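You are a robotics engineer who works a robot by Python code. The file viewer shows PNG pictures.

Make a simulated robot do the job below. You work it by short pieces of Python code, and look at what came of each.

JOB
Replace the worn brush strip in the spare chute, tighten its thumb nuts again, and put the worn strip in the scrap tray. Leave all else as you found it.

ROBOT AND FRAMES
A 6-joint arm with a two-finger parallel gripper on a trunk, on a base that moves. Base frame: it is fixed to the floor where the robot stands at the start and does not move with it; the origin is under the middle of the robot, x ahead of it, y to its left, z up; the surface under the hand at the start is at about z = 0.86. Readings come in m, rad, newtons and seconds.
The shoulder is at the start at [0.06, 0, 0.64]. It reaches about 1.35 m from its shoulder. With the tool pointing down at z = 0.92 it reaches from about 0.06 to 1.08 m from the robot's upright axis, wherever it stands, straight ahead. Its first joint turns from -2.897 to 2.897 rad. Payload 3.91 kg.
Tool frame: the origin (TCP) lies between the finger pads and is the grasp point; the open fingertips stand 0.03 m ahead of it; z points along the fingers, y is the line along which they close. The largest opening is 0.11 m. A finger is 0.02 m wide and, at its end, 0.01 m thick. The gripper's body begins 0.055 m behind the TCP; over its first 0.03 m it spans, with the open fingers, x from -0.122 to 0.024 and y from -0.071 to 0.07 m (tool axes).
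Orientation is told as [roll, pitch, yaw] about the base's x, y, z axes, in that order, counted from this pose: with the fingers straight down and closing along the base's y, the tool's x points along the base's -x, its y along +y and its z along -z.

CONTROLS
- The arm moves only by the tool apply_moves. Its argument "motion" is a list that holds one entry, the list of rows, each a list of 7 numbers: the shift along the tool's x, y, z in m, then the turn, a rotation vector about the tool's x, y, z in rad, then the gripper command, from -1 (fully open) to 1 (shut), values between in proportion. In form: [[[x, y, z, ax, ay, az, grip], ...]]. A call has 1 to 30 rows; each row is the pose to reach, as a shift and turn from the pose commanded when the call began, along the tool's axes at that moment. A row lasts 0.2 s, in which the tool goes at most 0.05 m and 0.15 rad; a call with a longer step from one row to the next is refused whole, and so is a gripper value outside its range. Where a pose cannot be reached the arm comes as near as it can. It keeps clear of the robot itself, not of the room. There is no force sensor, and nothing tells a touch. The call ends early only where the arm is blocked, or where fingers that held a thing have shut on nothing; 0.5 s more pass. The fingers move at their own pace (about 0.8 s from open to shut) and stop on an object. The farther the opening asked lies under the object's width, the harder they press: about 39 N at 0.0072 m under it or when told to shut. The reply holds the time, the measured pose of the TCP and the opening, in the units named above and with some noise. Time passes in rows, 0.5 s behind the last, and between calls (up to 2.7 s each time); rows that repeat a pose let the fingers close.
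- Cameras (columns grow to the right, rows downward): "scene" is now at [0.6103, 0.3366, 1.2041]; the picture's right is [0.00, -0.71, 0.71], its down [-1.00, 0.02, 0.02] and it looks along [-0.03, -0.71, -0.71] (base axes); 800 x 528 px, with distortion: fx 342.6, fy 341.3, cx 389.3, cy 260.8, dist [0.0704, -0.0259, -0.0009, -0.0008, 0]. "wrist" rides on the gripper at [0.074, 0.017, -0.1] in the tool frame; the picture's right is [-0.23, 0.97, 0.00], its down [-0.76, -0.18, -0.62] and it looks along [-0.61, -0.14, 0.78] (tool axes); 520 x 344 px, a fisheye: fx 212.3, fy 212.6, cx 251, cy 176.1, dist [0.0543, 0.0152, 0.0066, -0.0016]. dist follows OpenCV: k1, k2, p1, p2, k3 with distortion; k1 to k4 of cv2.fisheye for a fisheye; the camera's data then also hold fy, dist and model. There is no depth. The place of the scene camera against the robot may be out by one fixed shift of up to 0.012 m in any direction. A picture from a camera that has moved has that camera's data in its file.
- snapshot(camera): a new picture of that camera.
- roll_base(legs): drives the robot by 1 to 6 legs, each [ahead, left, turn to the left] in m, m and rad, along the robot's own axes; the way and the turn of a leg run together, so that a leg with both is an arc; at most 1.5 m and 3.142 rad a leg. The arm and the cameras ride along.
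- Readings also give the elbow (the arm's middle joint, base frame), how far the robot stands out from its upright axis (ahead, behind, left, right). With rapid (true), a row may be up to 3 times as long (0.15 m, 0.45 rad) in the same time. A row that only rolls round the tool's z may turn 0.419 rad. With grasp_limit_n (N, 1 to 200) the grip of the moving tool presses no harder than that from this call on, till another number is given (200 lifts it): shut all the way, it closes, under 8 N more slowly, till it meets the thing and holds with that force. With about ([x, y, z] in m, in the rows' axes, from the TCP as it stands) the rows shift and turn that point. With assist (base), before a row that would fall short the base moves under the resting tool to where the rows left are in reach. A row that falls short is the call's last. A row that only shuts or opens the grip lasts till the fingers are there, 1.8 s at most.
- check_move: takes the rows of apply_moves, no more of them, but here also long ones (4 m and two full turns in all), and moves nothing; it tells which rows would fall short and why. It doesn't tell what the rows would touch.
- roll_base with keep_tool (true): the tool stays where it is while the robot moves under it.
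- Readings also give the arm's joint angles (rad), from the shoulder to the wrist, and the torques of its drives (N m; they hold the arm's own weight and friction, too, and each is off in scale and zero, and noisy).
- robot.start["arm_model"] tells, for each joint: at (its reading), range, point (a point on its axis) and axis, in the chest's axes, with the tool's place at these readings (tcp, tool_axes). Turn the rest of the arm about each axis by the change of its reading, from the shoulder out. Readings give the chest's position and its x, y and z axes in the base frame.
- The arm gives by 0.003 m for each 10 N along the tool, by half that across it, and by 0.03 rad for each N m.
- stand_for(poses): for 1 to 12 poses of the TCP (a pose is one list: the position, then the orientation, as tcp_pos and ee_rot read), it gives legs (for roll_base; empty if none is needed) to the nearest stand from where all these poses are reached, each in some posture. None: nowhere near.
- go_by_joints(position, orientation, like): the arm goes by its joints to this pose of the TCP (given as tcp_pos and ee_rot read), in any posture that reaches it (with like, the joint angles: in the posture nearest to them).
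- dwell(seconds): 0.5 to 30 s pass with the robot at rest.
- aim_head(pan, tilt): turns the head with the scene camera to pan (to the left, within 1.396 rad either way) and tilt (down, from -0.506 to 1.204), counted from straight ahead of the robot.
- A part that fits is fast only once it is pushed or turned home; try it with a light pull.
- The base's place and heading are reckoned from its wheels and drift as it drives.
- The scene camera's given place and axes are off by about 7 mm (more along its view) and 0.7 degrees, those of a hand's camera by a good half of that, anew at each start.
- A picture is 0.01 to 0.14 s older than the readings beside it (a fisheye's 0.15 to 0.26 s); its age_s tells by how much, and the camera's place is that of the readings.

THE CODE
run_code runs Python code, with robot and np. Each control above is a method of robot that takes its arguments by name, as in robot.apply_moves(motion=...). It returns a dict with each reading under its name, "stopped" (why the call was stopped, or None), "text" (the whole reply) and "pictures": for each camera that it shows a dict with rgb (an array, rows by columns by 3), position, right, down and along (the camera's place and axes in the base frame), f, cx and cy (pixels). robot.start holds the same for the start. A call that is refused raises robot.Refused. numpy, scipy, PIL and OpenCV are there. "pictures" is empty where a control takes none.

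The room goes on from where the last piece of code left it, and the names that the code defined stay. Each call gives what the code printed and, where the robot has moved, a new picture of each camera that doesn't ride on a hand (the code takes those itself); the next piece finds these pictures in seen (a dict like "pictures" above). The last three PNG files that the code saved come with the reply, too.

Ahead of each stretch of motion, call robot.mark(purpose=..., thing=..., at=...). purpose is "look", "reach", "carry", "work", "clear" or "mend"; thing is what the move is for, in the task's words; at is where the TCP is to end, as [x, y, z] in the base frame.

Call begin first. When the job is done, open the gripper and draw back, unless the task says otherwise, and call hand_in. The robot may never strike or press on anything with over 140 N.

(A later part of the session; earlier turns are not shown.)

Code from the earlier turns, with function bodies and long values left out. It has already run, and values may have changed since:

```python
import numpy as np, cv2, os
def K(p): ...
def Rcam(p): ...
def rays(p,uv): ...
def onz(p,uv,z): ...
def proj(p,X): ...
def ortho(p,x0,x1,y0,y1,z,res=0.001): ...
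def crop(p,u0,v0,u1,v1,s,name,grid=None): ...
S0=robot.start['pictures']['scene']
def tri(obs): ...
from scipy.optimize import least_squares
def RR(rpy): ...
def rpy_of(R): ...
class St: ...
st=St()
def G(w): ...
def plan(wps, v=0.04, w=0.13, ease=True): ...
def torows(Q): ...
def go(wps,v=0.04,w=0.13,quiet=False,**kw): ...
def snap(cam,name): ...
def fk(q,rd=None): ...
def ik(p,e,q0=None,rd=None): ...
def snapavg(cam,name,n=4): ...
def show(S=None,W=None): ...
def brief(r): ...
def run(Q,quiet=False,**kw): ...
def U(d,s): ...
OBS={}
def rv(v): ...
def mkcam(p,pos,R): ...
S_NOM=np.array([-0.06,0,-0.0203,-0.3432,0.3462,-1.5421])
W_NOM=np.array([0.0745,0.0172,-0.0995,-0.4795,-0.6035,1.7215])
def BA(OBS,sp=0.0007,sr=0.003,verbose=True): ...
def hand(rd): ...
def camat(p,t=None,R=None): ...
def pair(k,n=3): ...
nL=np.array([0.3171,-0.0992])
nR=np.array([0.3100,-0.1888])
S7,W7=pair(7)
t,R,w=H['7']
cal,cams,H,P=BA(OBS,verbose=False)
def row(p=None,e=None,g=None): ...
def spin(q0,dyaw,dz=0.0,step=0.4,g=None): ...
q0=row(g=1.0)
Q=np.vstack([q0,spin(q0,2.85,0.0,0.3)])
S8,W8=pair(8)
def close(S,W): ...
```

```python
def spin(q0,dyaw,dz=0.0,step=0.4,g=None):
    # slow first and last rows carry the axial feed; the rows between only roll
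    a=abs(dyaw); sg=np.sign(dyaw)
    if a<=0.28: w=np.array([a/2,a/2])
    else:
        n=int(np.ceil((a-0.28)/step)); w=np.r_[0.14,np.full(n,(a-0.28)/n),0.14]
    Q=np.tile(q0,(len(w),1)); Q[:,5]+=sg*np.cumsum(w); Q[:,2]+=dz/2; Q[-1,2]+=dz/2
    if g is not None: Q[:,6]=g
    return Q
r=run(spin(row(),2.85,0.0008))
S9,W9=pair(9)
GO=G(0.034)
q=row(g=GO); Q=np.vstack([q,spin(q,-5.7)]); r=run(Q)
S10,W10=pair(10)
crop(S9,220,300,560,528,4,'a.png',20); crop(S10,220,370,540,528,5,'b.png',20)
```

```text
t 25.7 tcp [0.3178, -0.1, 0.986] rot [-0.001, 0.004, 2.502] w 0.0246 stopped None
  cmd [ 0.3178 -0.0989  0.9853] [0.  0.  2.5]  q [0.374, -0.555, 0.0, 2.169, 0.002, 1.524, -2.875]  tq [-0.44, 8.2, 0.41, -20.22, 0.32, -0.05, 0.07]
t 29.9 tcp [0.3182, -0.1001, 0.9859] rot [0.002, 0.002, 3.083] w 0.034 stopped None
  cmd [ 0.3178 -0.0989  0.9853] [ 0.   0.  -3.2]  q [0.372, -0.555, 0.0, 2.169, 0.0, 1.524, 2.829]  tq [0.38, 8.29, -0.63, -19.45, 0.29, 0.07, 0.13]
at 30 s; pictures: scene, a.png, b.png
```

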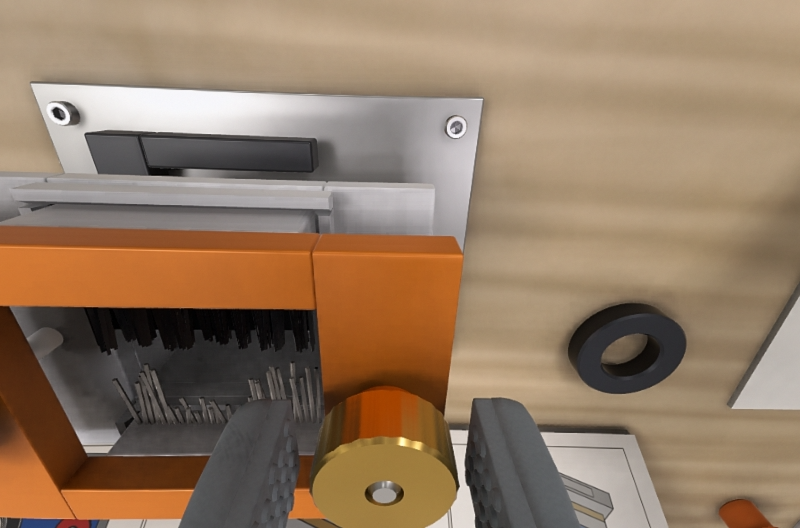

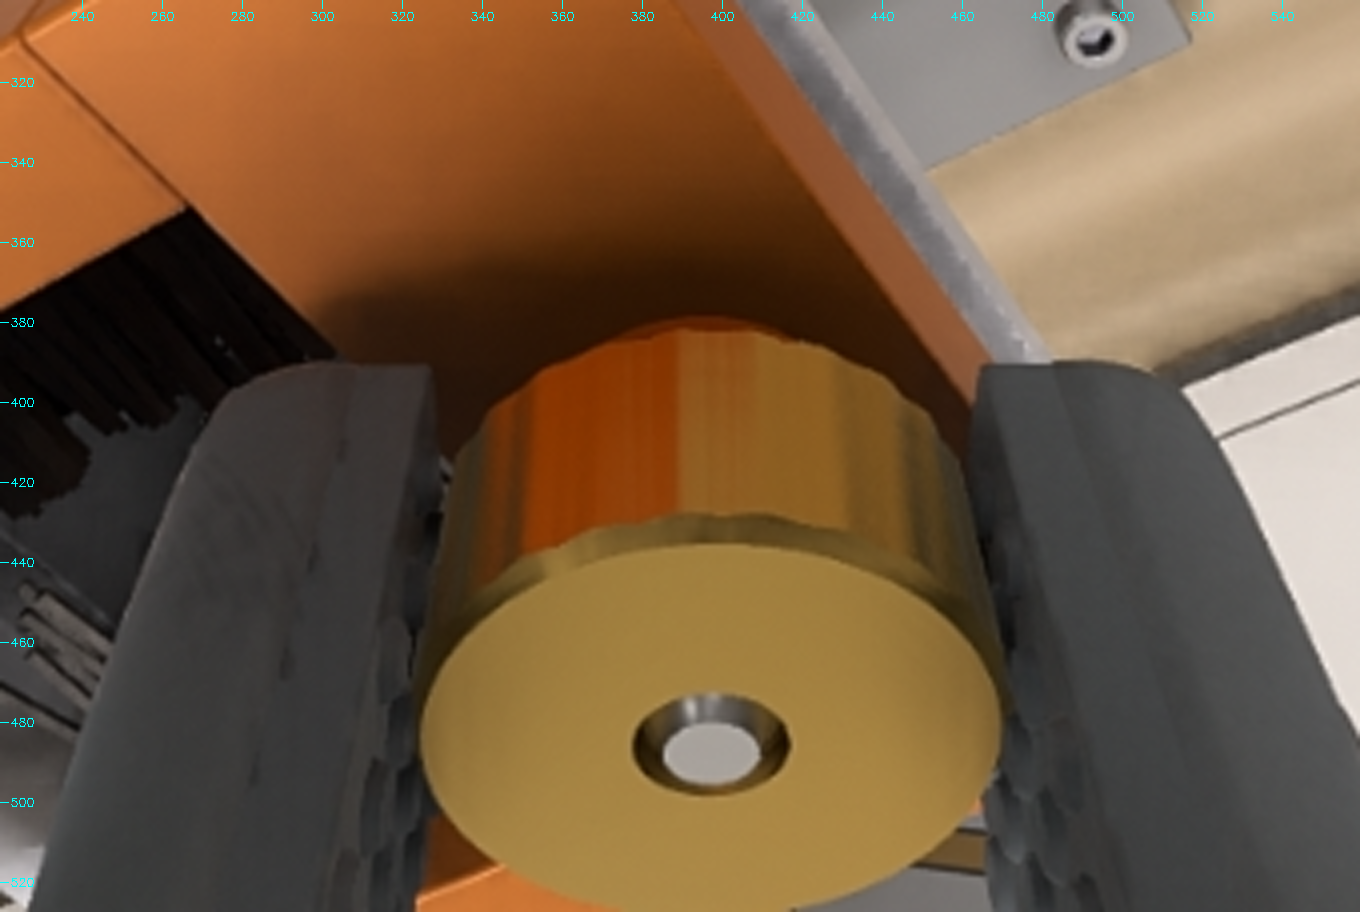

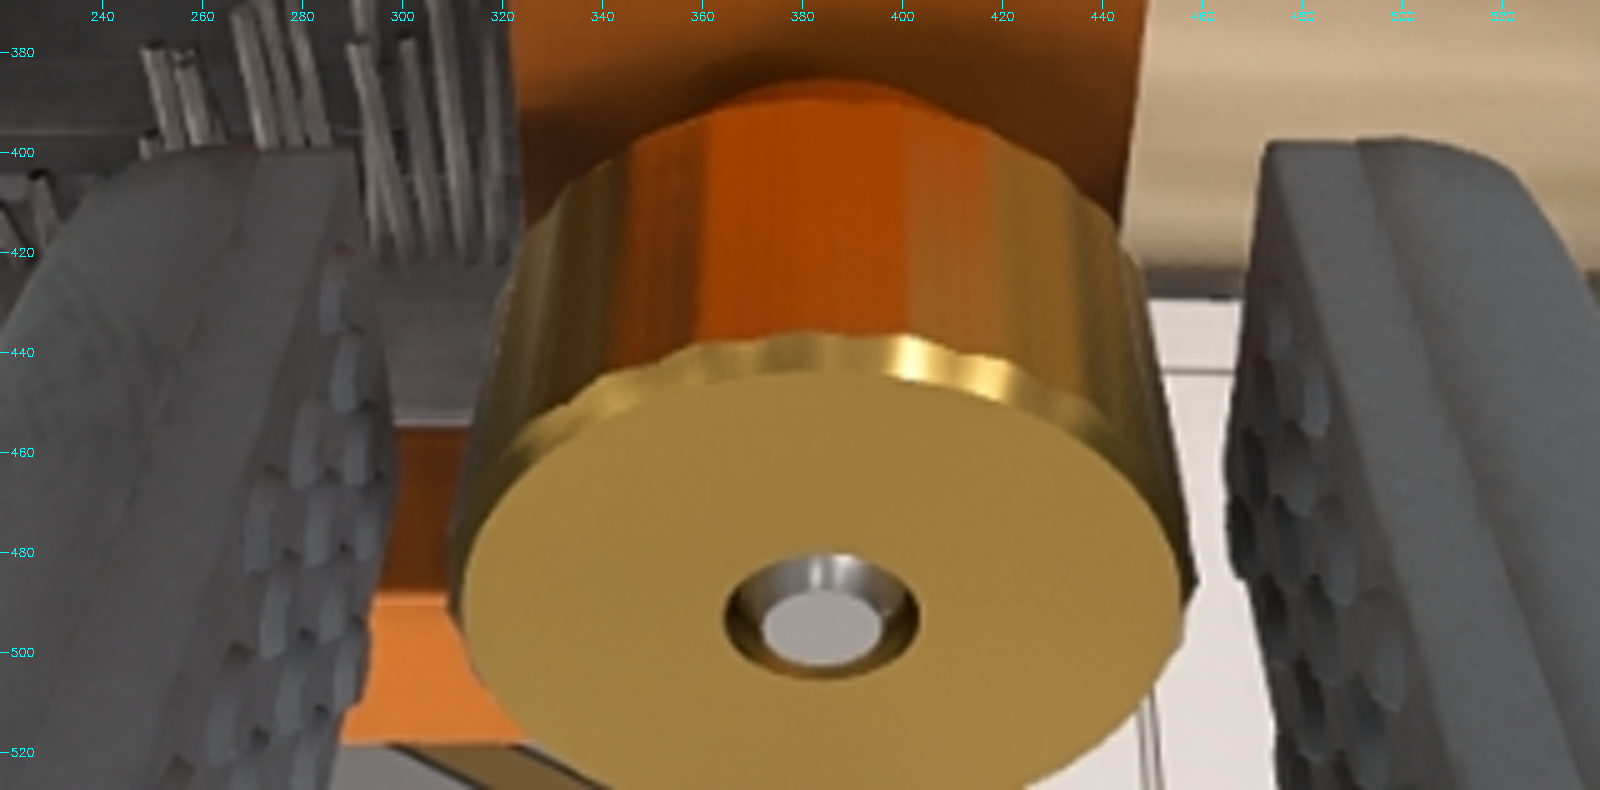

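```python
def gray(p): return cv2.cvtColor(p['rgb'],cv2.COLOR_RGB2GRAY)
def match(A,B,uv,h=14,s=30,guess=None):
    u,v=int(round(uv[0])),int(round(uv[1])); a=A['rgb'].astype(np.float32); b=B['rgb'].astype(np.float32)
    hx,hy=(h,h) if np.isscalar(h) else h
    T=a[max(v-hy,0):v+hy+1,max(u-hx,0):u+hx+1]; gu,gv=(u,v) if guess is None else (int(round(guess[0])),int(round(guess[1])))
    x0,y0=max(gu-hx-s,0),max(gv-hy-s,0); M=cv2.matchTemplate(b[y0:gv+hy+s+1,x0:gu+hx+s+1],T,cv2.TM_CCOEFF_NORMED)
    _,m,_,(i,j)=cv2.minMaxLoc(M); di=dj=0
    if 0<i<M.shape[1]-1: di=0.5*(M[j,i-1]-M[j,i+1])/(M[j,i-1]-2*m+M[j,i+1])
    if 0<j<M.shape[0]-1: dj=0.5*(M[j-1,i]-M[j+1,i])/(M[j-1,i]-2*m+M[j+1,i])
    return np.array([uv[0]+x0+i+di-max(u-hx,0),uv[1]+y0+j+dj-max(v-hy,0)]),m
def nutheight(ref,S,hole,keys,xy):
    c0=camat(ref); c1=camat(S); X=np.array([P[k] for k in keys]); uv0=proj(c0,X)
    ok=(uv0[:,0]>15)&(uv0[:,0]<785)&(uv0[:,1]>15)&(uv0[:,1]<513); X=X[ok];uv0=uv0[ok]
    ms=[match(ref,S,u,guess=g,s=14) for u,g in zip(uv0,proj(c1,X))]; uv=np.array([m[0] for m in ms]); ok=np.array([m[1] for m in ms])>0.85
    def cam(x): return mkcam(c1,c1['position']+x[:3],rv(x[3:])@Rcam(c1))
    s=least_squares(lambda x:np.r_[(proj(cam(x),X[ok])-uv[ok]).ravel()/0.3,x[:3]/0.002,x[3:]/0.004],np.zeros(6),loss='soft_l1',x_scale=0.001)
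    c=cam(s.x); h,m=match(ref,S,hole,h=(30,20),s=16); d=rays(c,[h])[0]; o=c['position']
    k=((np.asarray(xy)-o[:2])@d[:2])/(d[:2]@d[:2]); return (o+k*d)[2],s.x[:3],int(ok.sum()),h,round(m,2)
KL=['NL','eNL','iNL','bNL','sNL','sFL','bFL','c2']
print(nutheight(S9,S9,(397,485.3),KL,nL))
Y0,Y1=-3.2,2.5
def stroke_off(pull=0.0028):
    q=row(g=1.0); return run(np.vstack([q,spin(q,Y1-st.e[2],pull)]))
def wind(z,yaw):
    q=row(g=GO); return run(np.vstack([q,spin(q,yaw-st.e[2],z-st.p[2])]),quiet=True)
r=stroke_off(); S,W=pair(11,2); print(nutheight(S9,S,(397,485.3),KL,nL)); NST=2
close(S,W)
```

```text
(np.float64(0.9684645174886688), array([ 0., -0., -0.]), 7, array([397.0001, 485.3005], dtype=float32), 1.0)
t 34.1 tcp [0.3181, -0.1001, 0.9857] rot [0.0, 0.001, 2.501] w 0.0246 stopped None
  cmd [ 0.3178 -0.0989  0.9881] [0.  0.  2.5]  q [0.372, -0.555, 0.0, 2.168, 0.0, 1.527, -2.875]  tq [0.86, 7.58, 0.51, -22.11, 0.39, 0.04, 0.09]
(np.float64(0.9692280795401729), array([-0.0003,  0.0001,  0.0009]), 7, array([397.0605, 485.9046], dtype=float32), 0.67)
at 34 s; pictures: scene, a.png, b.png
```

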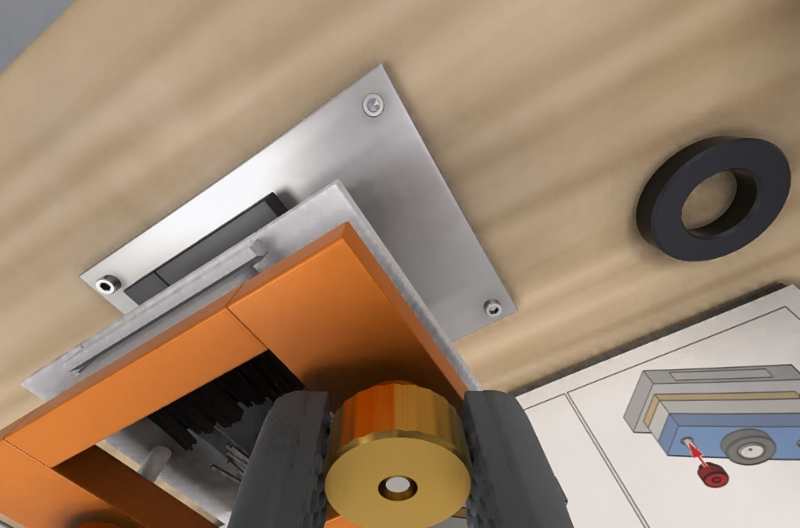

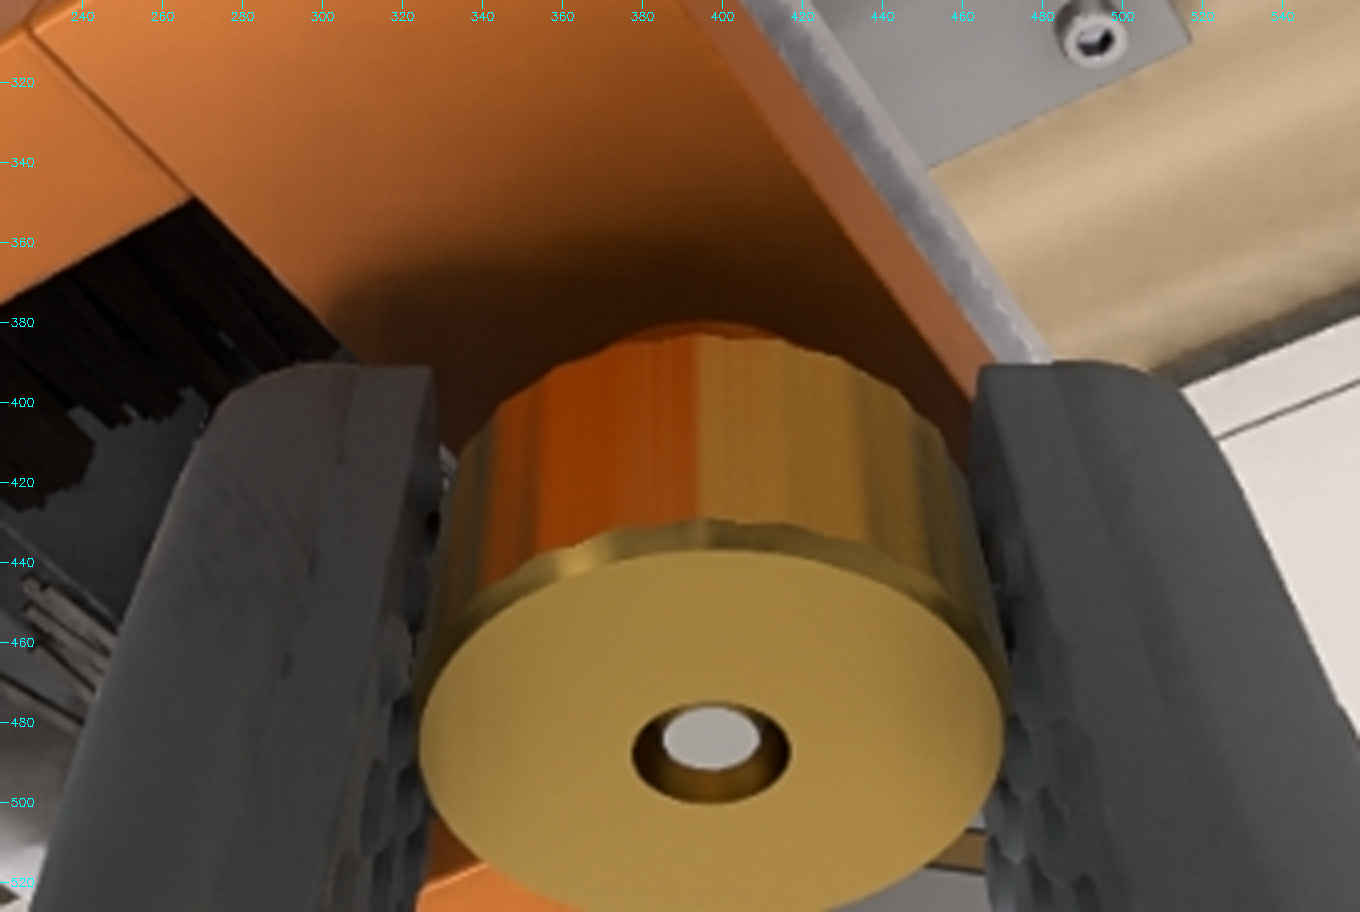

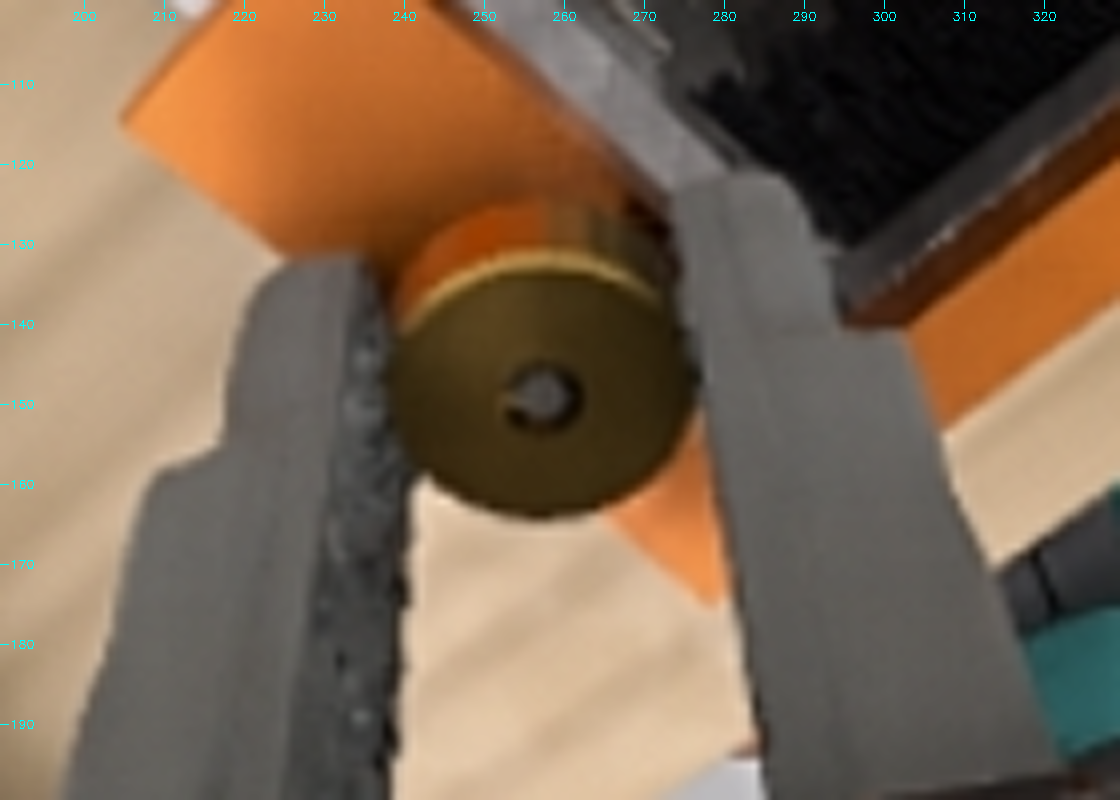

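```python
from scipy.ndimage import map_coordinates, gaussian_filter1d
def holefit(S,c,a=19.5,b=12.5):
    im=S['rgb'].astype(float); best=None
    th=np.linspace(0,2*np.pi,48,endpoint=False)
    def samp(u,v): return np.stack([map_coordinates(im[:,:,k],[v,u],order=1,mode='nearest') for k in range(3)],-1)
    def sc(x):
        o=samp(x[0]+(a+1.2)*np.cos(th),x[1]+(b+1.2)*np.sin(th)); o2=samp(x[0]+(a+3.5)*np.cos(th),x[1]+(b+3.5)*np.sin(th)); i=samp(x[0]+(a-1.2)*np.cos(th),x[1]+(b-1.2)*np.sin(th))
        return np.minimum(np.linalg.norm(o-i,axis=1),90).mean()-np.minimum(np.linalg.norm(o-o2,axis=1),90).mean()
    x=max(((c[0]+i,c[1]+j) for i in range(-10,11) for j in range(-14,15)),key=sc)
    x=max(((x[0]+i*.25,x[1]+j*.25) for i in range(-4,5) for j in range(-4,5)),key=sc)
    return np.array(x),sc(x)
def relcam(ref,S,keys):
    c0=ref.get('fit') or camat(ref); c1=camat(S); X=np.array([P[k] for k in keys]); uv0=proj(c0,X)
    ok=(uv0[:,0]>15)&(uv0[:,0]<785)&(uv0[:,1]>15)&(uv0[:,1]<513); X=X[ok];uv0=uv0[ok]
    ms=[match(ref,S,u,guess=g,s=14) for u,g in zip(uv0,proj(c1,X))]; uv=np.array([m[0] for m in ms]); ok=np.array([m[1] for m in ms])>0.85
    def cam(x): return mkcam(c1,c1['position']+x[:3],rv(x[3:])@Rcam(c1))
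    s=least_squares(lambda x:np.r_[(proj(cam(x),X[ok])-uv[ok]).ravel()/0.3,x[:3]/0.002,x[3:]/0.004],np.zeros(6),loss='soft_l1',x_scale=0.001)
    return cam(s.x),int(ok.sum())
def nutheight(ref,S,hole,keys,xy):
    c,n=relcam(ref,S,keys); h,m=holefit(S,hole); d=rays(c,[h])[0]; o=c['position']
    k=((np.asarray(xy)-o[:2])@d[:2])/(d[:2]@d[:2]); return round(float((o+k*d)[2]),5),n,h,round(m)
print(nutheight(S9,S9,(397,485.3),KL,nL)); o=nutheight(S9,S,(397,485.3),KL,nL); print(o); hprev=o[0]
def unscrew(nmax,ref,hole,keys,xy,z1,tag):
    global NST,hprev,S,W
    for i in range(nmax):
        wind(z1+0.00091*(NST-1),Y0)
        q=row(g=1.0); r=run(np.vstack([q,spin(q,Y1-st.e[2],0.003)]),quiet=True); NST+=1
        S,W=pair('%s%d'%(tag,NST),2); o=nutheight(ref,S,hole,keys,xy)
        print(NST,o,'rise',round((o[0]-hprev)*1000,2),'tcp z',r['tcp_pos'][2],round(st.p[2],4),'w',r['grip_width'],r['joint torques'][3])
        d=o[0]-hprev; hprev=o[0]
        if d>0.0015 or d<0.0004 or r['grip_width']<0.022: break
    close(S,W)
unscrew(5,S9,(397,486),KL,nL,0.9853,'L')
```

```text
(0.96855, 7, array([397.25, 485.8 ]), 74)
(0.96953, 7, array([397.25, 487.8 ]), 71)
3 (0.97057, 7, array([397.25, 486.5 ]), 69) rise 1.04 tcp z 0.9871 0.9892 w 0.0242 -23.78
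4 (0.97148, 7, array([397.25, 490.25]), 66) rise 0.91 tcp z 0.9874 0.9901 w 0.0243 -23.49
5 (0.97446, 6, array([397.25, 489.5 ]), 77) rise 2.98 tcp z 0.99 0.991 w 0.0242 -19.76
at 60 s; pictures: scene, a.png, b.png
```

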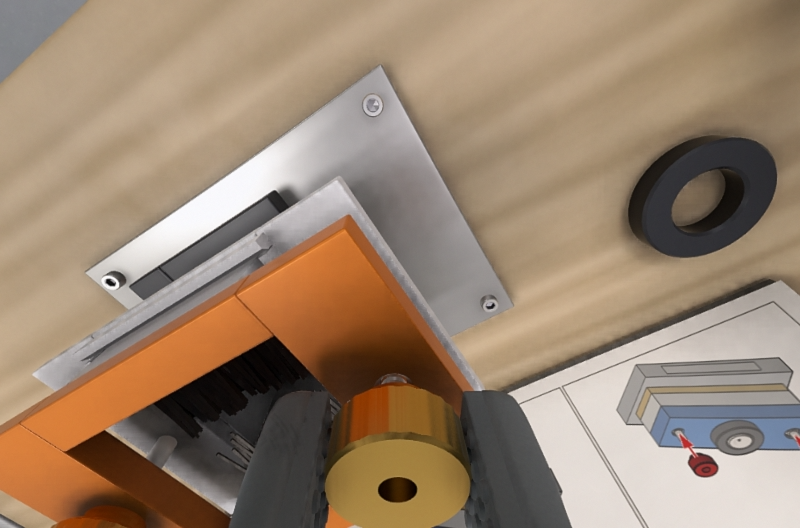

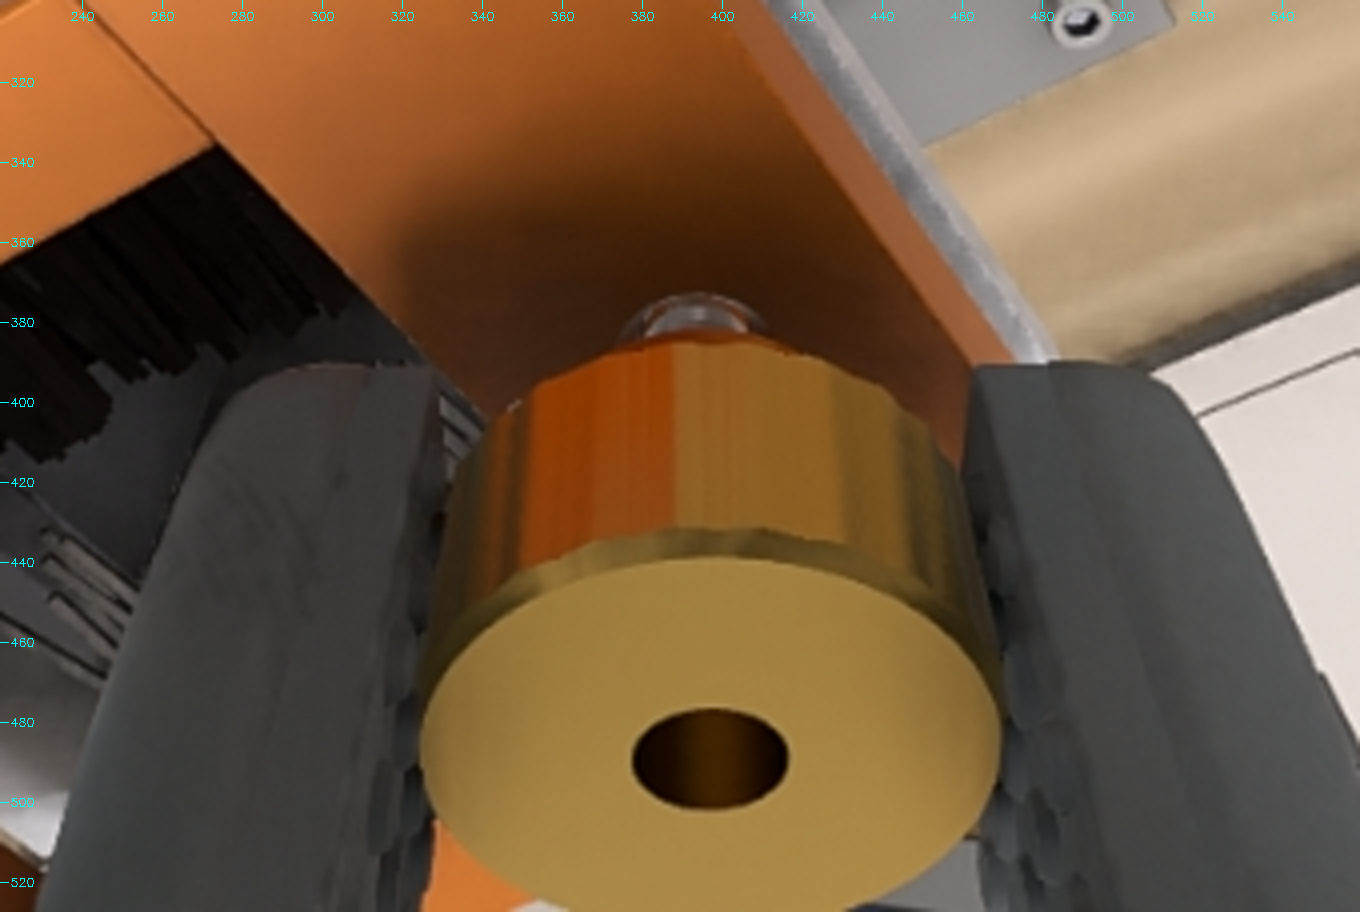

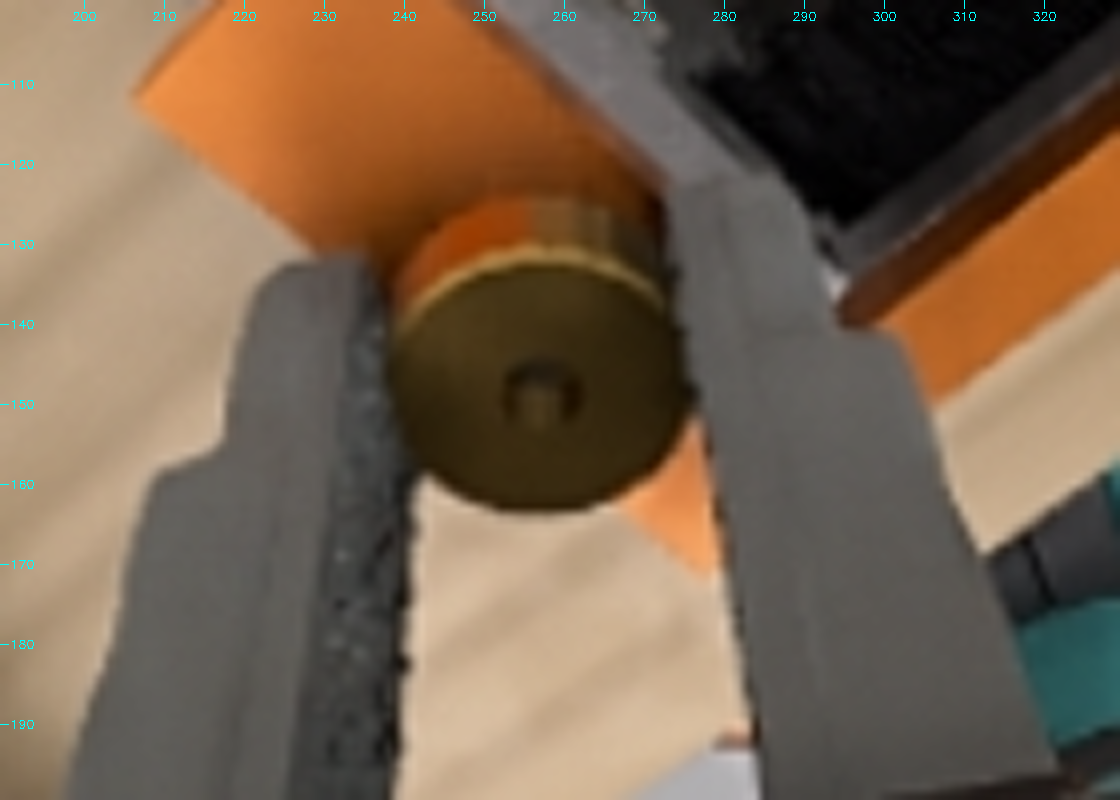

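```python
c=cams['W4']; print('bench corner',onz(c,[(268/3,364/3),(500/3,580/3)],0.86),'bin rim',onz(c,[(340/3,478/3),(490/3,620/3)],0.91))
print('bin from S0',onz(S0,[(548,406),(524,398)],0.91),onz(S0,[(524,398)],0.86))
SLfree,WLfree=S,W
A=np.array([0.228,-0.285]); B=np.array([0.224,-0.345])
robot.mark(purpose='carry',thing='left thumb nut',at=[*A,0.894])
r=go([([*st.p[:2],1.012],None,None)],v=0.008)
S12,W12=pair(12); close(S12,W12)
```

```text
bench corner [[ 0.1635 -0.4177  0.86  ]
 [ 0.3983 -0.4381  0.86  ]] bin rim [[ 0.2542 -0.4038  0.91  ]
 [ 0.3982 -0.4262  0.91  ]]
bin from S0 [[ 0.2582 -0.4597  0.91  ]
 [ 0.313  -0.3368  0.91  ]] [[ 0.2624 -0.4513  0.86  ]]
t 60.9 tcp [0.318, -0.1002, 1.0107] rot [-0.003, -0.002, 2.503] w 0.0242 stopped None
  cmd [ 0.3178 -0.0989  1.012 ] [0.  0.  2.5]  q [0.375, -0.55, 0.0, 2.119, 0.003, 1.573, -2.876]  tq [-0.29, 8.64, 0.73, -20.08, 0.35, 0.19, 0.14]
at 61 s; pictures: scene, a.png, b.png
```

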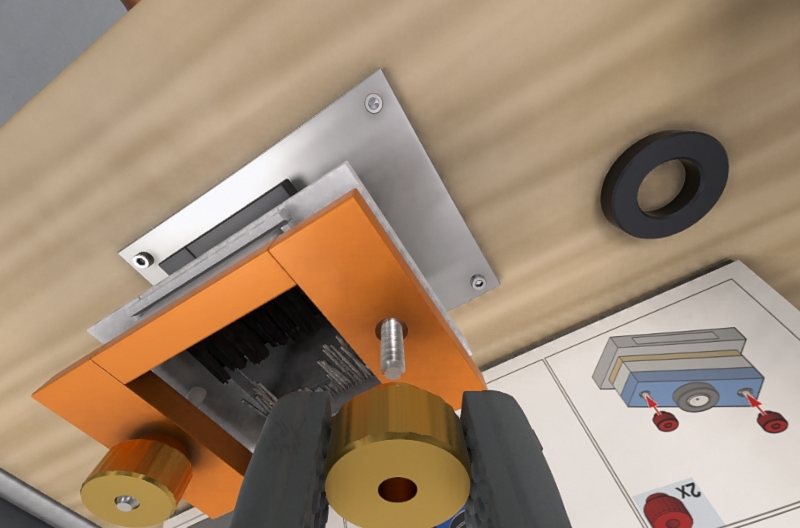

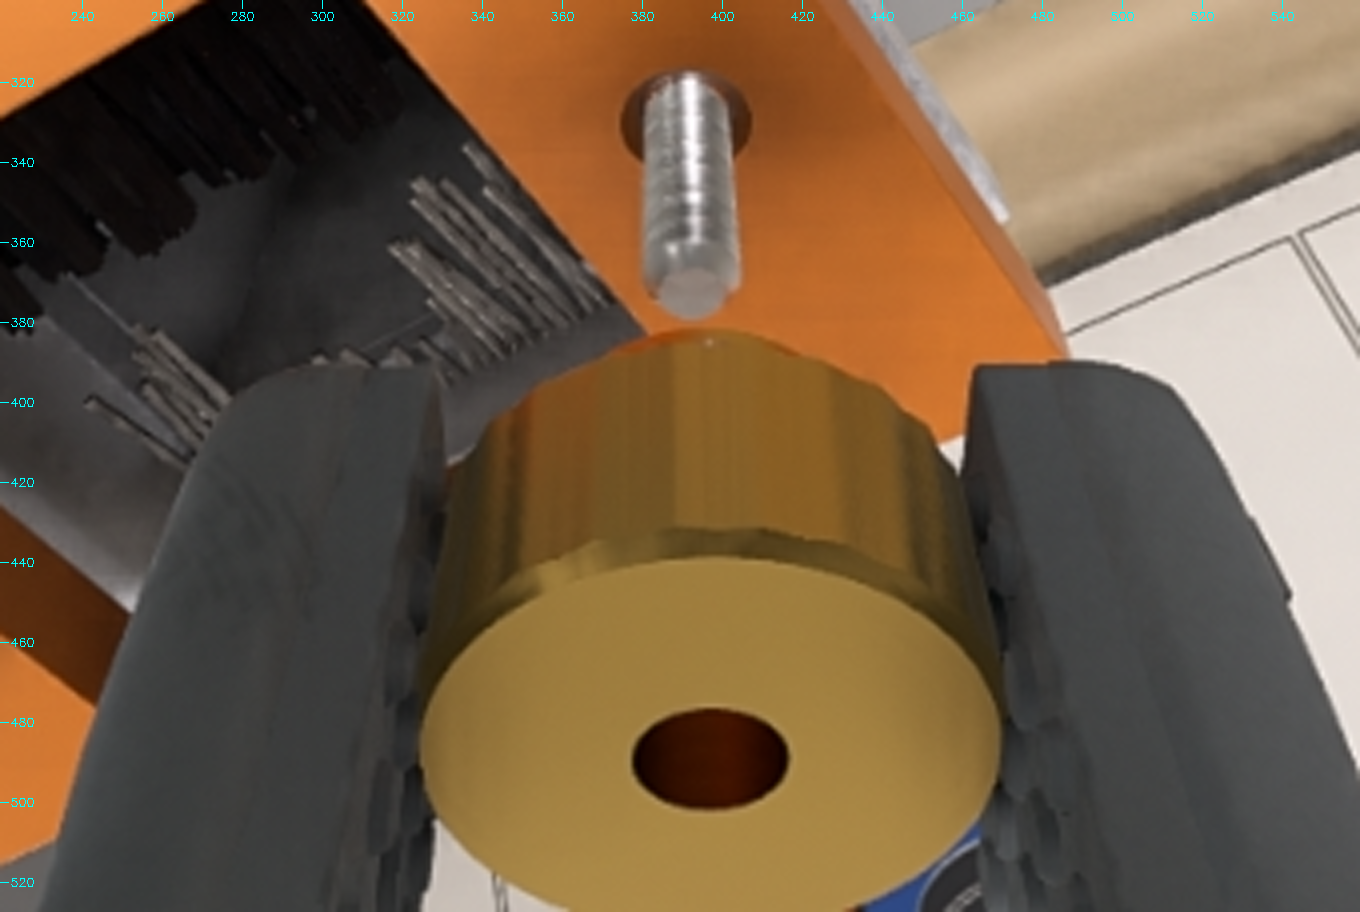

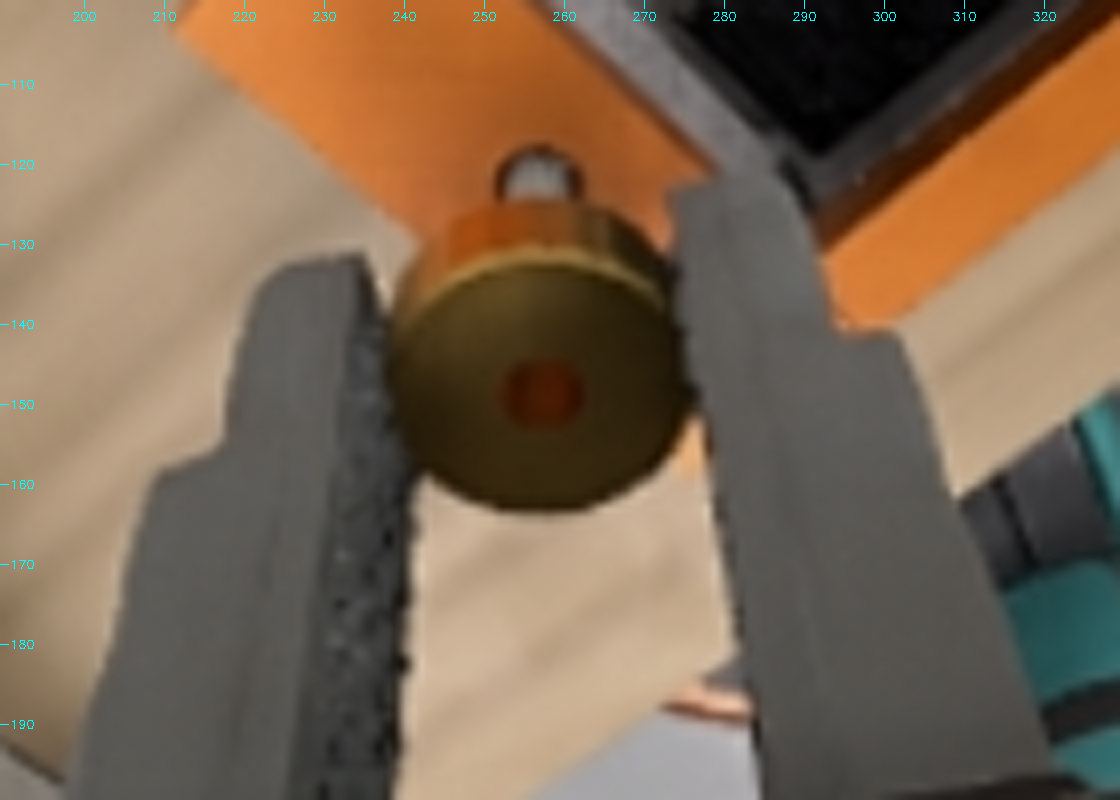

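```python
Q=plan([([0.30,-0.135,1.02],[0,0,1.8],None),([0.245,-0.25,1.005],[0,0,0.2],None),([*A,0.95],[0,0,-0.5],None),([*A,0.905],None,None)],v=0.025,w=0.145)
q=Q[-1].copy(); T=[]
for z in (0.899,0.896,0.8945): q[2]=z; T.append(q.copy())
print(len(Q)); r=run(np.vstack([Q,T]))
S13,W13=pair(13); show(S13,W13)
```

```text
24
t 66.9 tcp [0.2298, -0.2866, 0.8943] rot [-0.002, 0.002, -0.497] w 0.0242 stopped None
  cmd [ 0.228  -0.285   0.8945] [ 0.   0.  -0.5]  q [1.04, -0.436, 0.0, 2.269, 0.0, 1.307, -0.545]  tq [0.15, 0.61, -0.27, -19.75, 0.22, -0.09, 0.04]
at 67 s; pictures: scene, s1.png, w1.png
```

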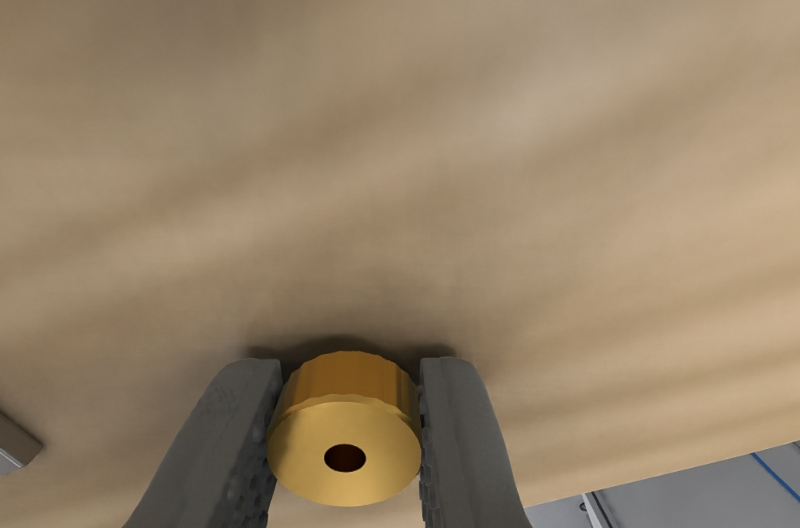

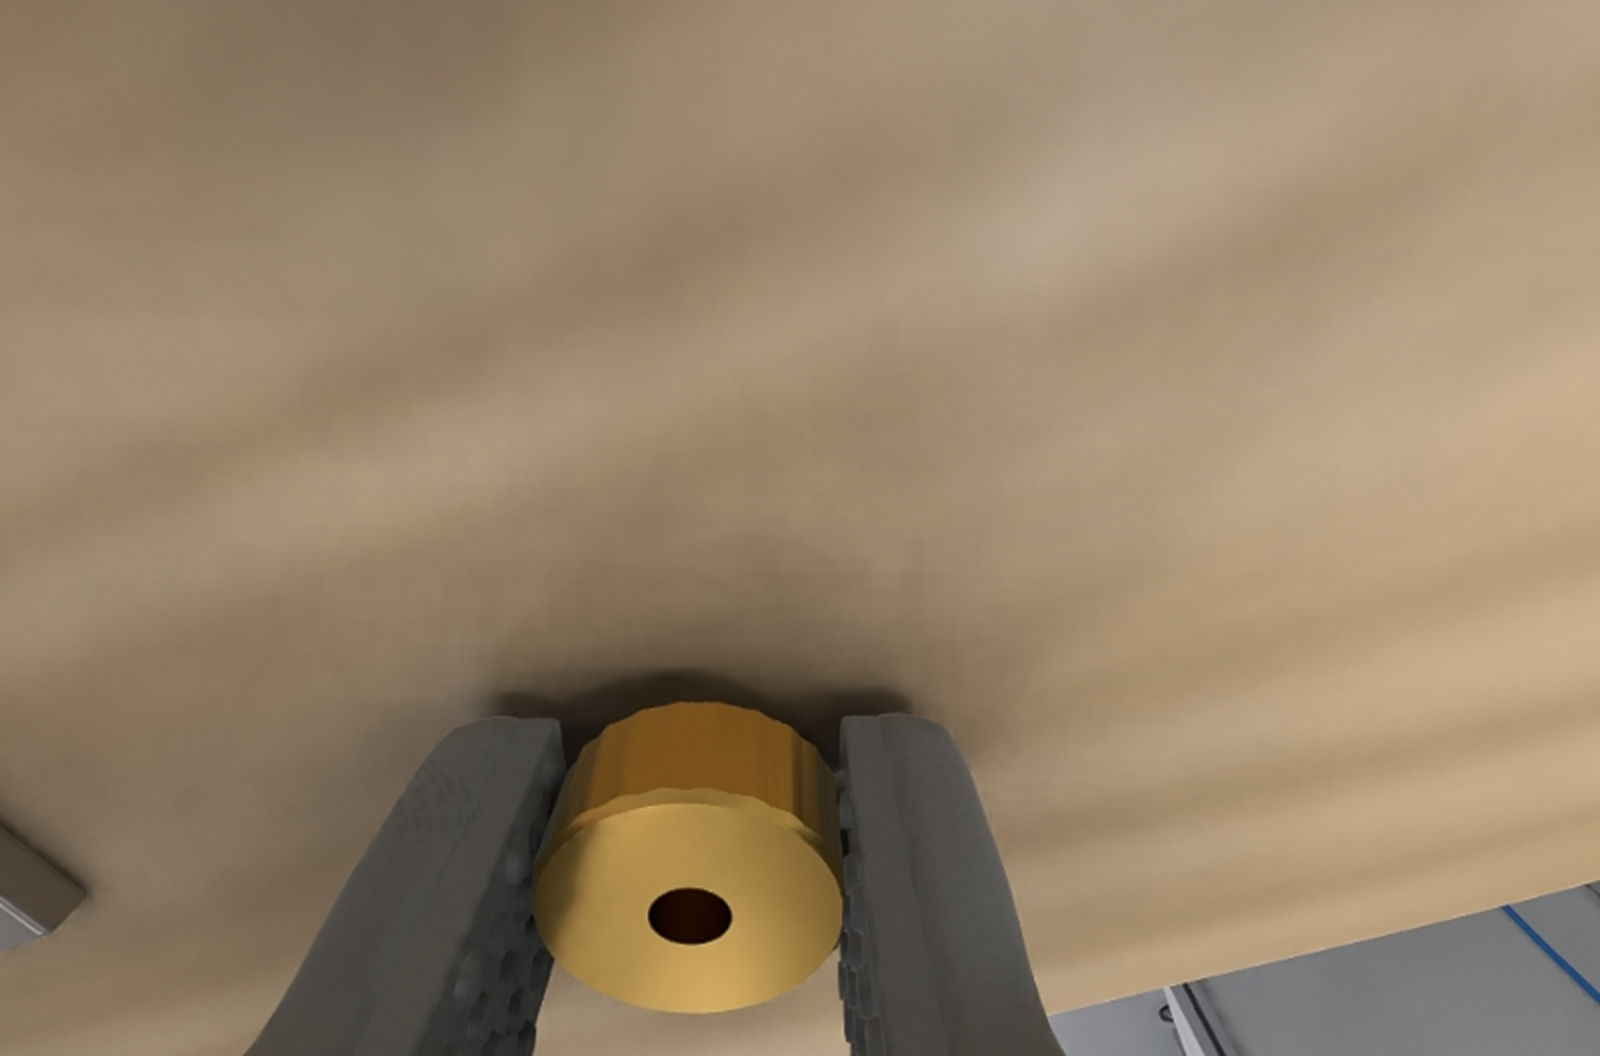

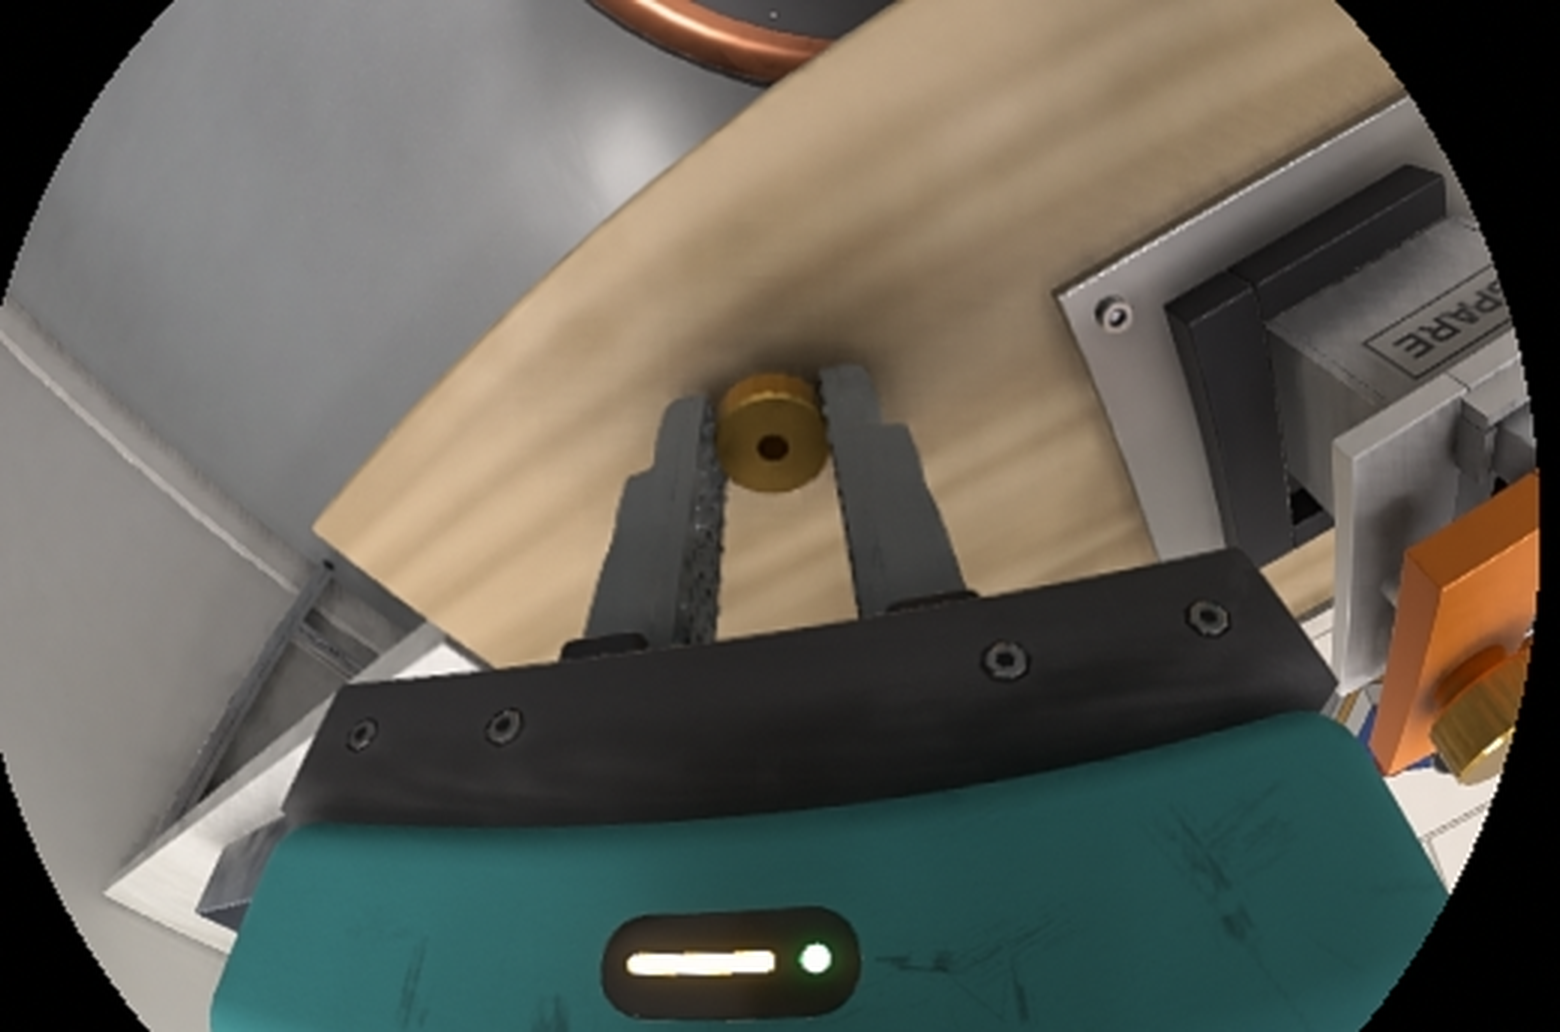

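```python
cs,cw=camat(S13),camat(W13)
X,e=tri([(cs,(25.75,465.75)),(cw,(352.3,98.7))]); print(X,e)
def onaxis(c,uv,xy):
    d=rays(c,[uv])[0]; o=c['position']; k=((np.asarray(xy)-o[:2])@d[:2])/(d[:2]@d[:2]); return o+k*d
print(onaxis(cs,(43.25,445.75),X[:2]))
print('nut top',tri([(cs,(345,457.5)),(cw,(257,148.8))]))
```

```text
[ 0.2468 -0.2182  0.864 ] [0.0003, 0.0003]
[ 0.2468 -0.2182  0.8593]
nut top (array([ 0.2301, -0.287 ,  0.8767]), [0.0002, 0.0002])
at 67 s; pictures: none, as the robot has not moved
```

```python
q=row(p=[*A,0.8932]); q2=q.copy(); q2[6]=G(0.044)
r=run([q,q2]); S14,W14=pair(14)
robot.mark(purpose='reach',thing='right thumb nut',at=[*nR,0.9845])
cR=nR+[0.0003,0.0008]
r=go([([*A,0.93],None,None),([0.235,-0.278,0.995],[0,0,-0.8],None),([0.275,-0.23,1.025],[0,0,-2.2],None),([*cR,1.012],[0,0,-3.5],None)],v=0.03,w=0.145)
S15,W15=pair(15); crop(S14,200,300,540,528,4,'a.png',20); show(S15,W15)
```

```text
t 67.5 tcp [0.2283, -0.286, 0.894] rot [-0.002, 0.002, -0.497] w 0.0441 stopped None
  cmd [ 0.228  -0.285   0.8932] [ 0.   0.  -0.5]  q [1.038, -0.436, 0.0, 2.271, -0.002, 1.307, -0.543]  tq [1.45, 2.48, 0.17, -20.2, 0.18, -0.07, 0.05]
t 72.9 tcp [0.3112, -0.19, 1.0109] rot [0.0, 0.003, 2.786] w 0.0441 stopped None
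  cmd [ 0.3103 -0.188   1.012 ] [ 0.   0.  -3.5]  q [0.649, -0.483, 0.0, 2.082, 0.002, 1.539, 2.848]  tq [1.4, 3.25, 0.63, -19.53, 0.39, 0.06, 0.12]
at 73 s; pictures: scene, a.png, s1.png, w1.png
```

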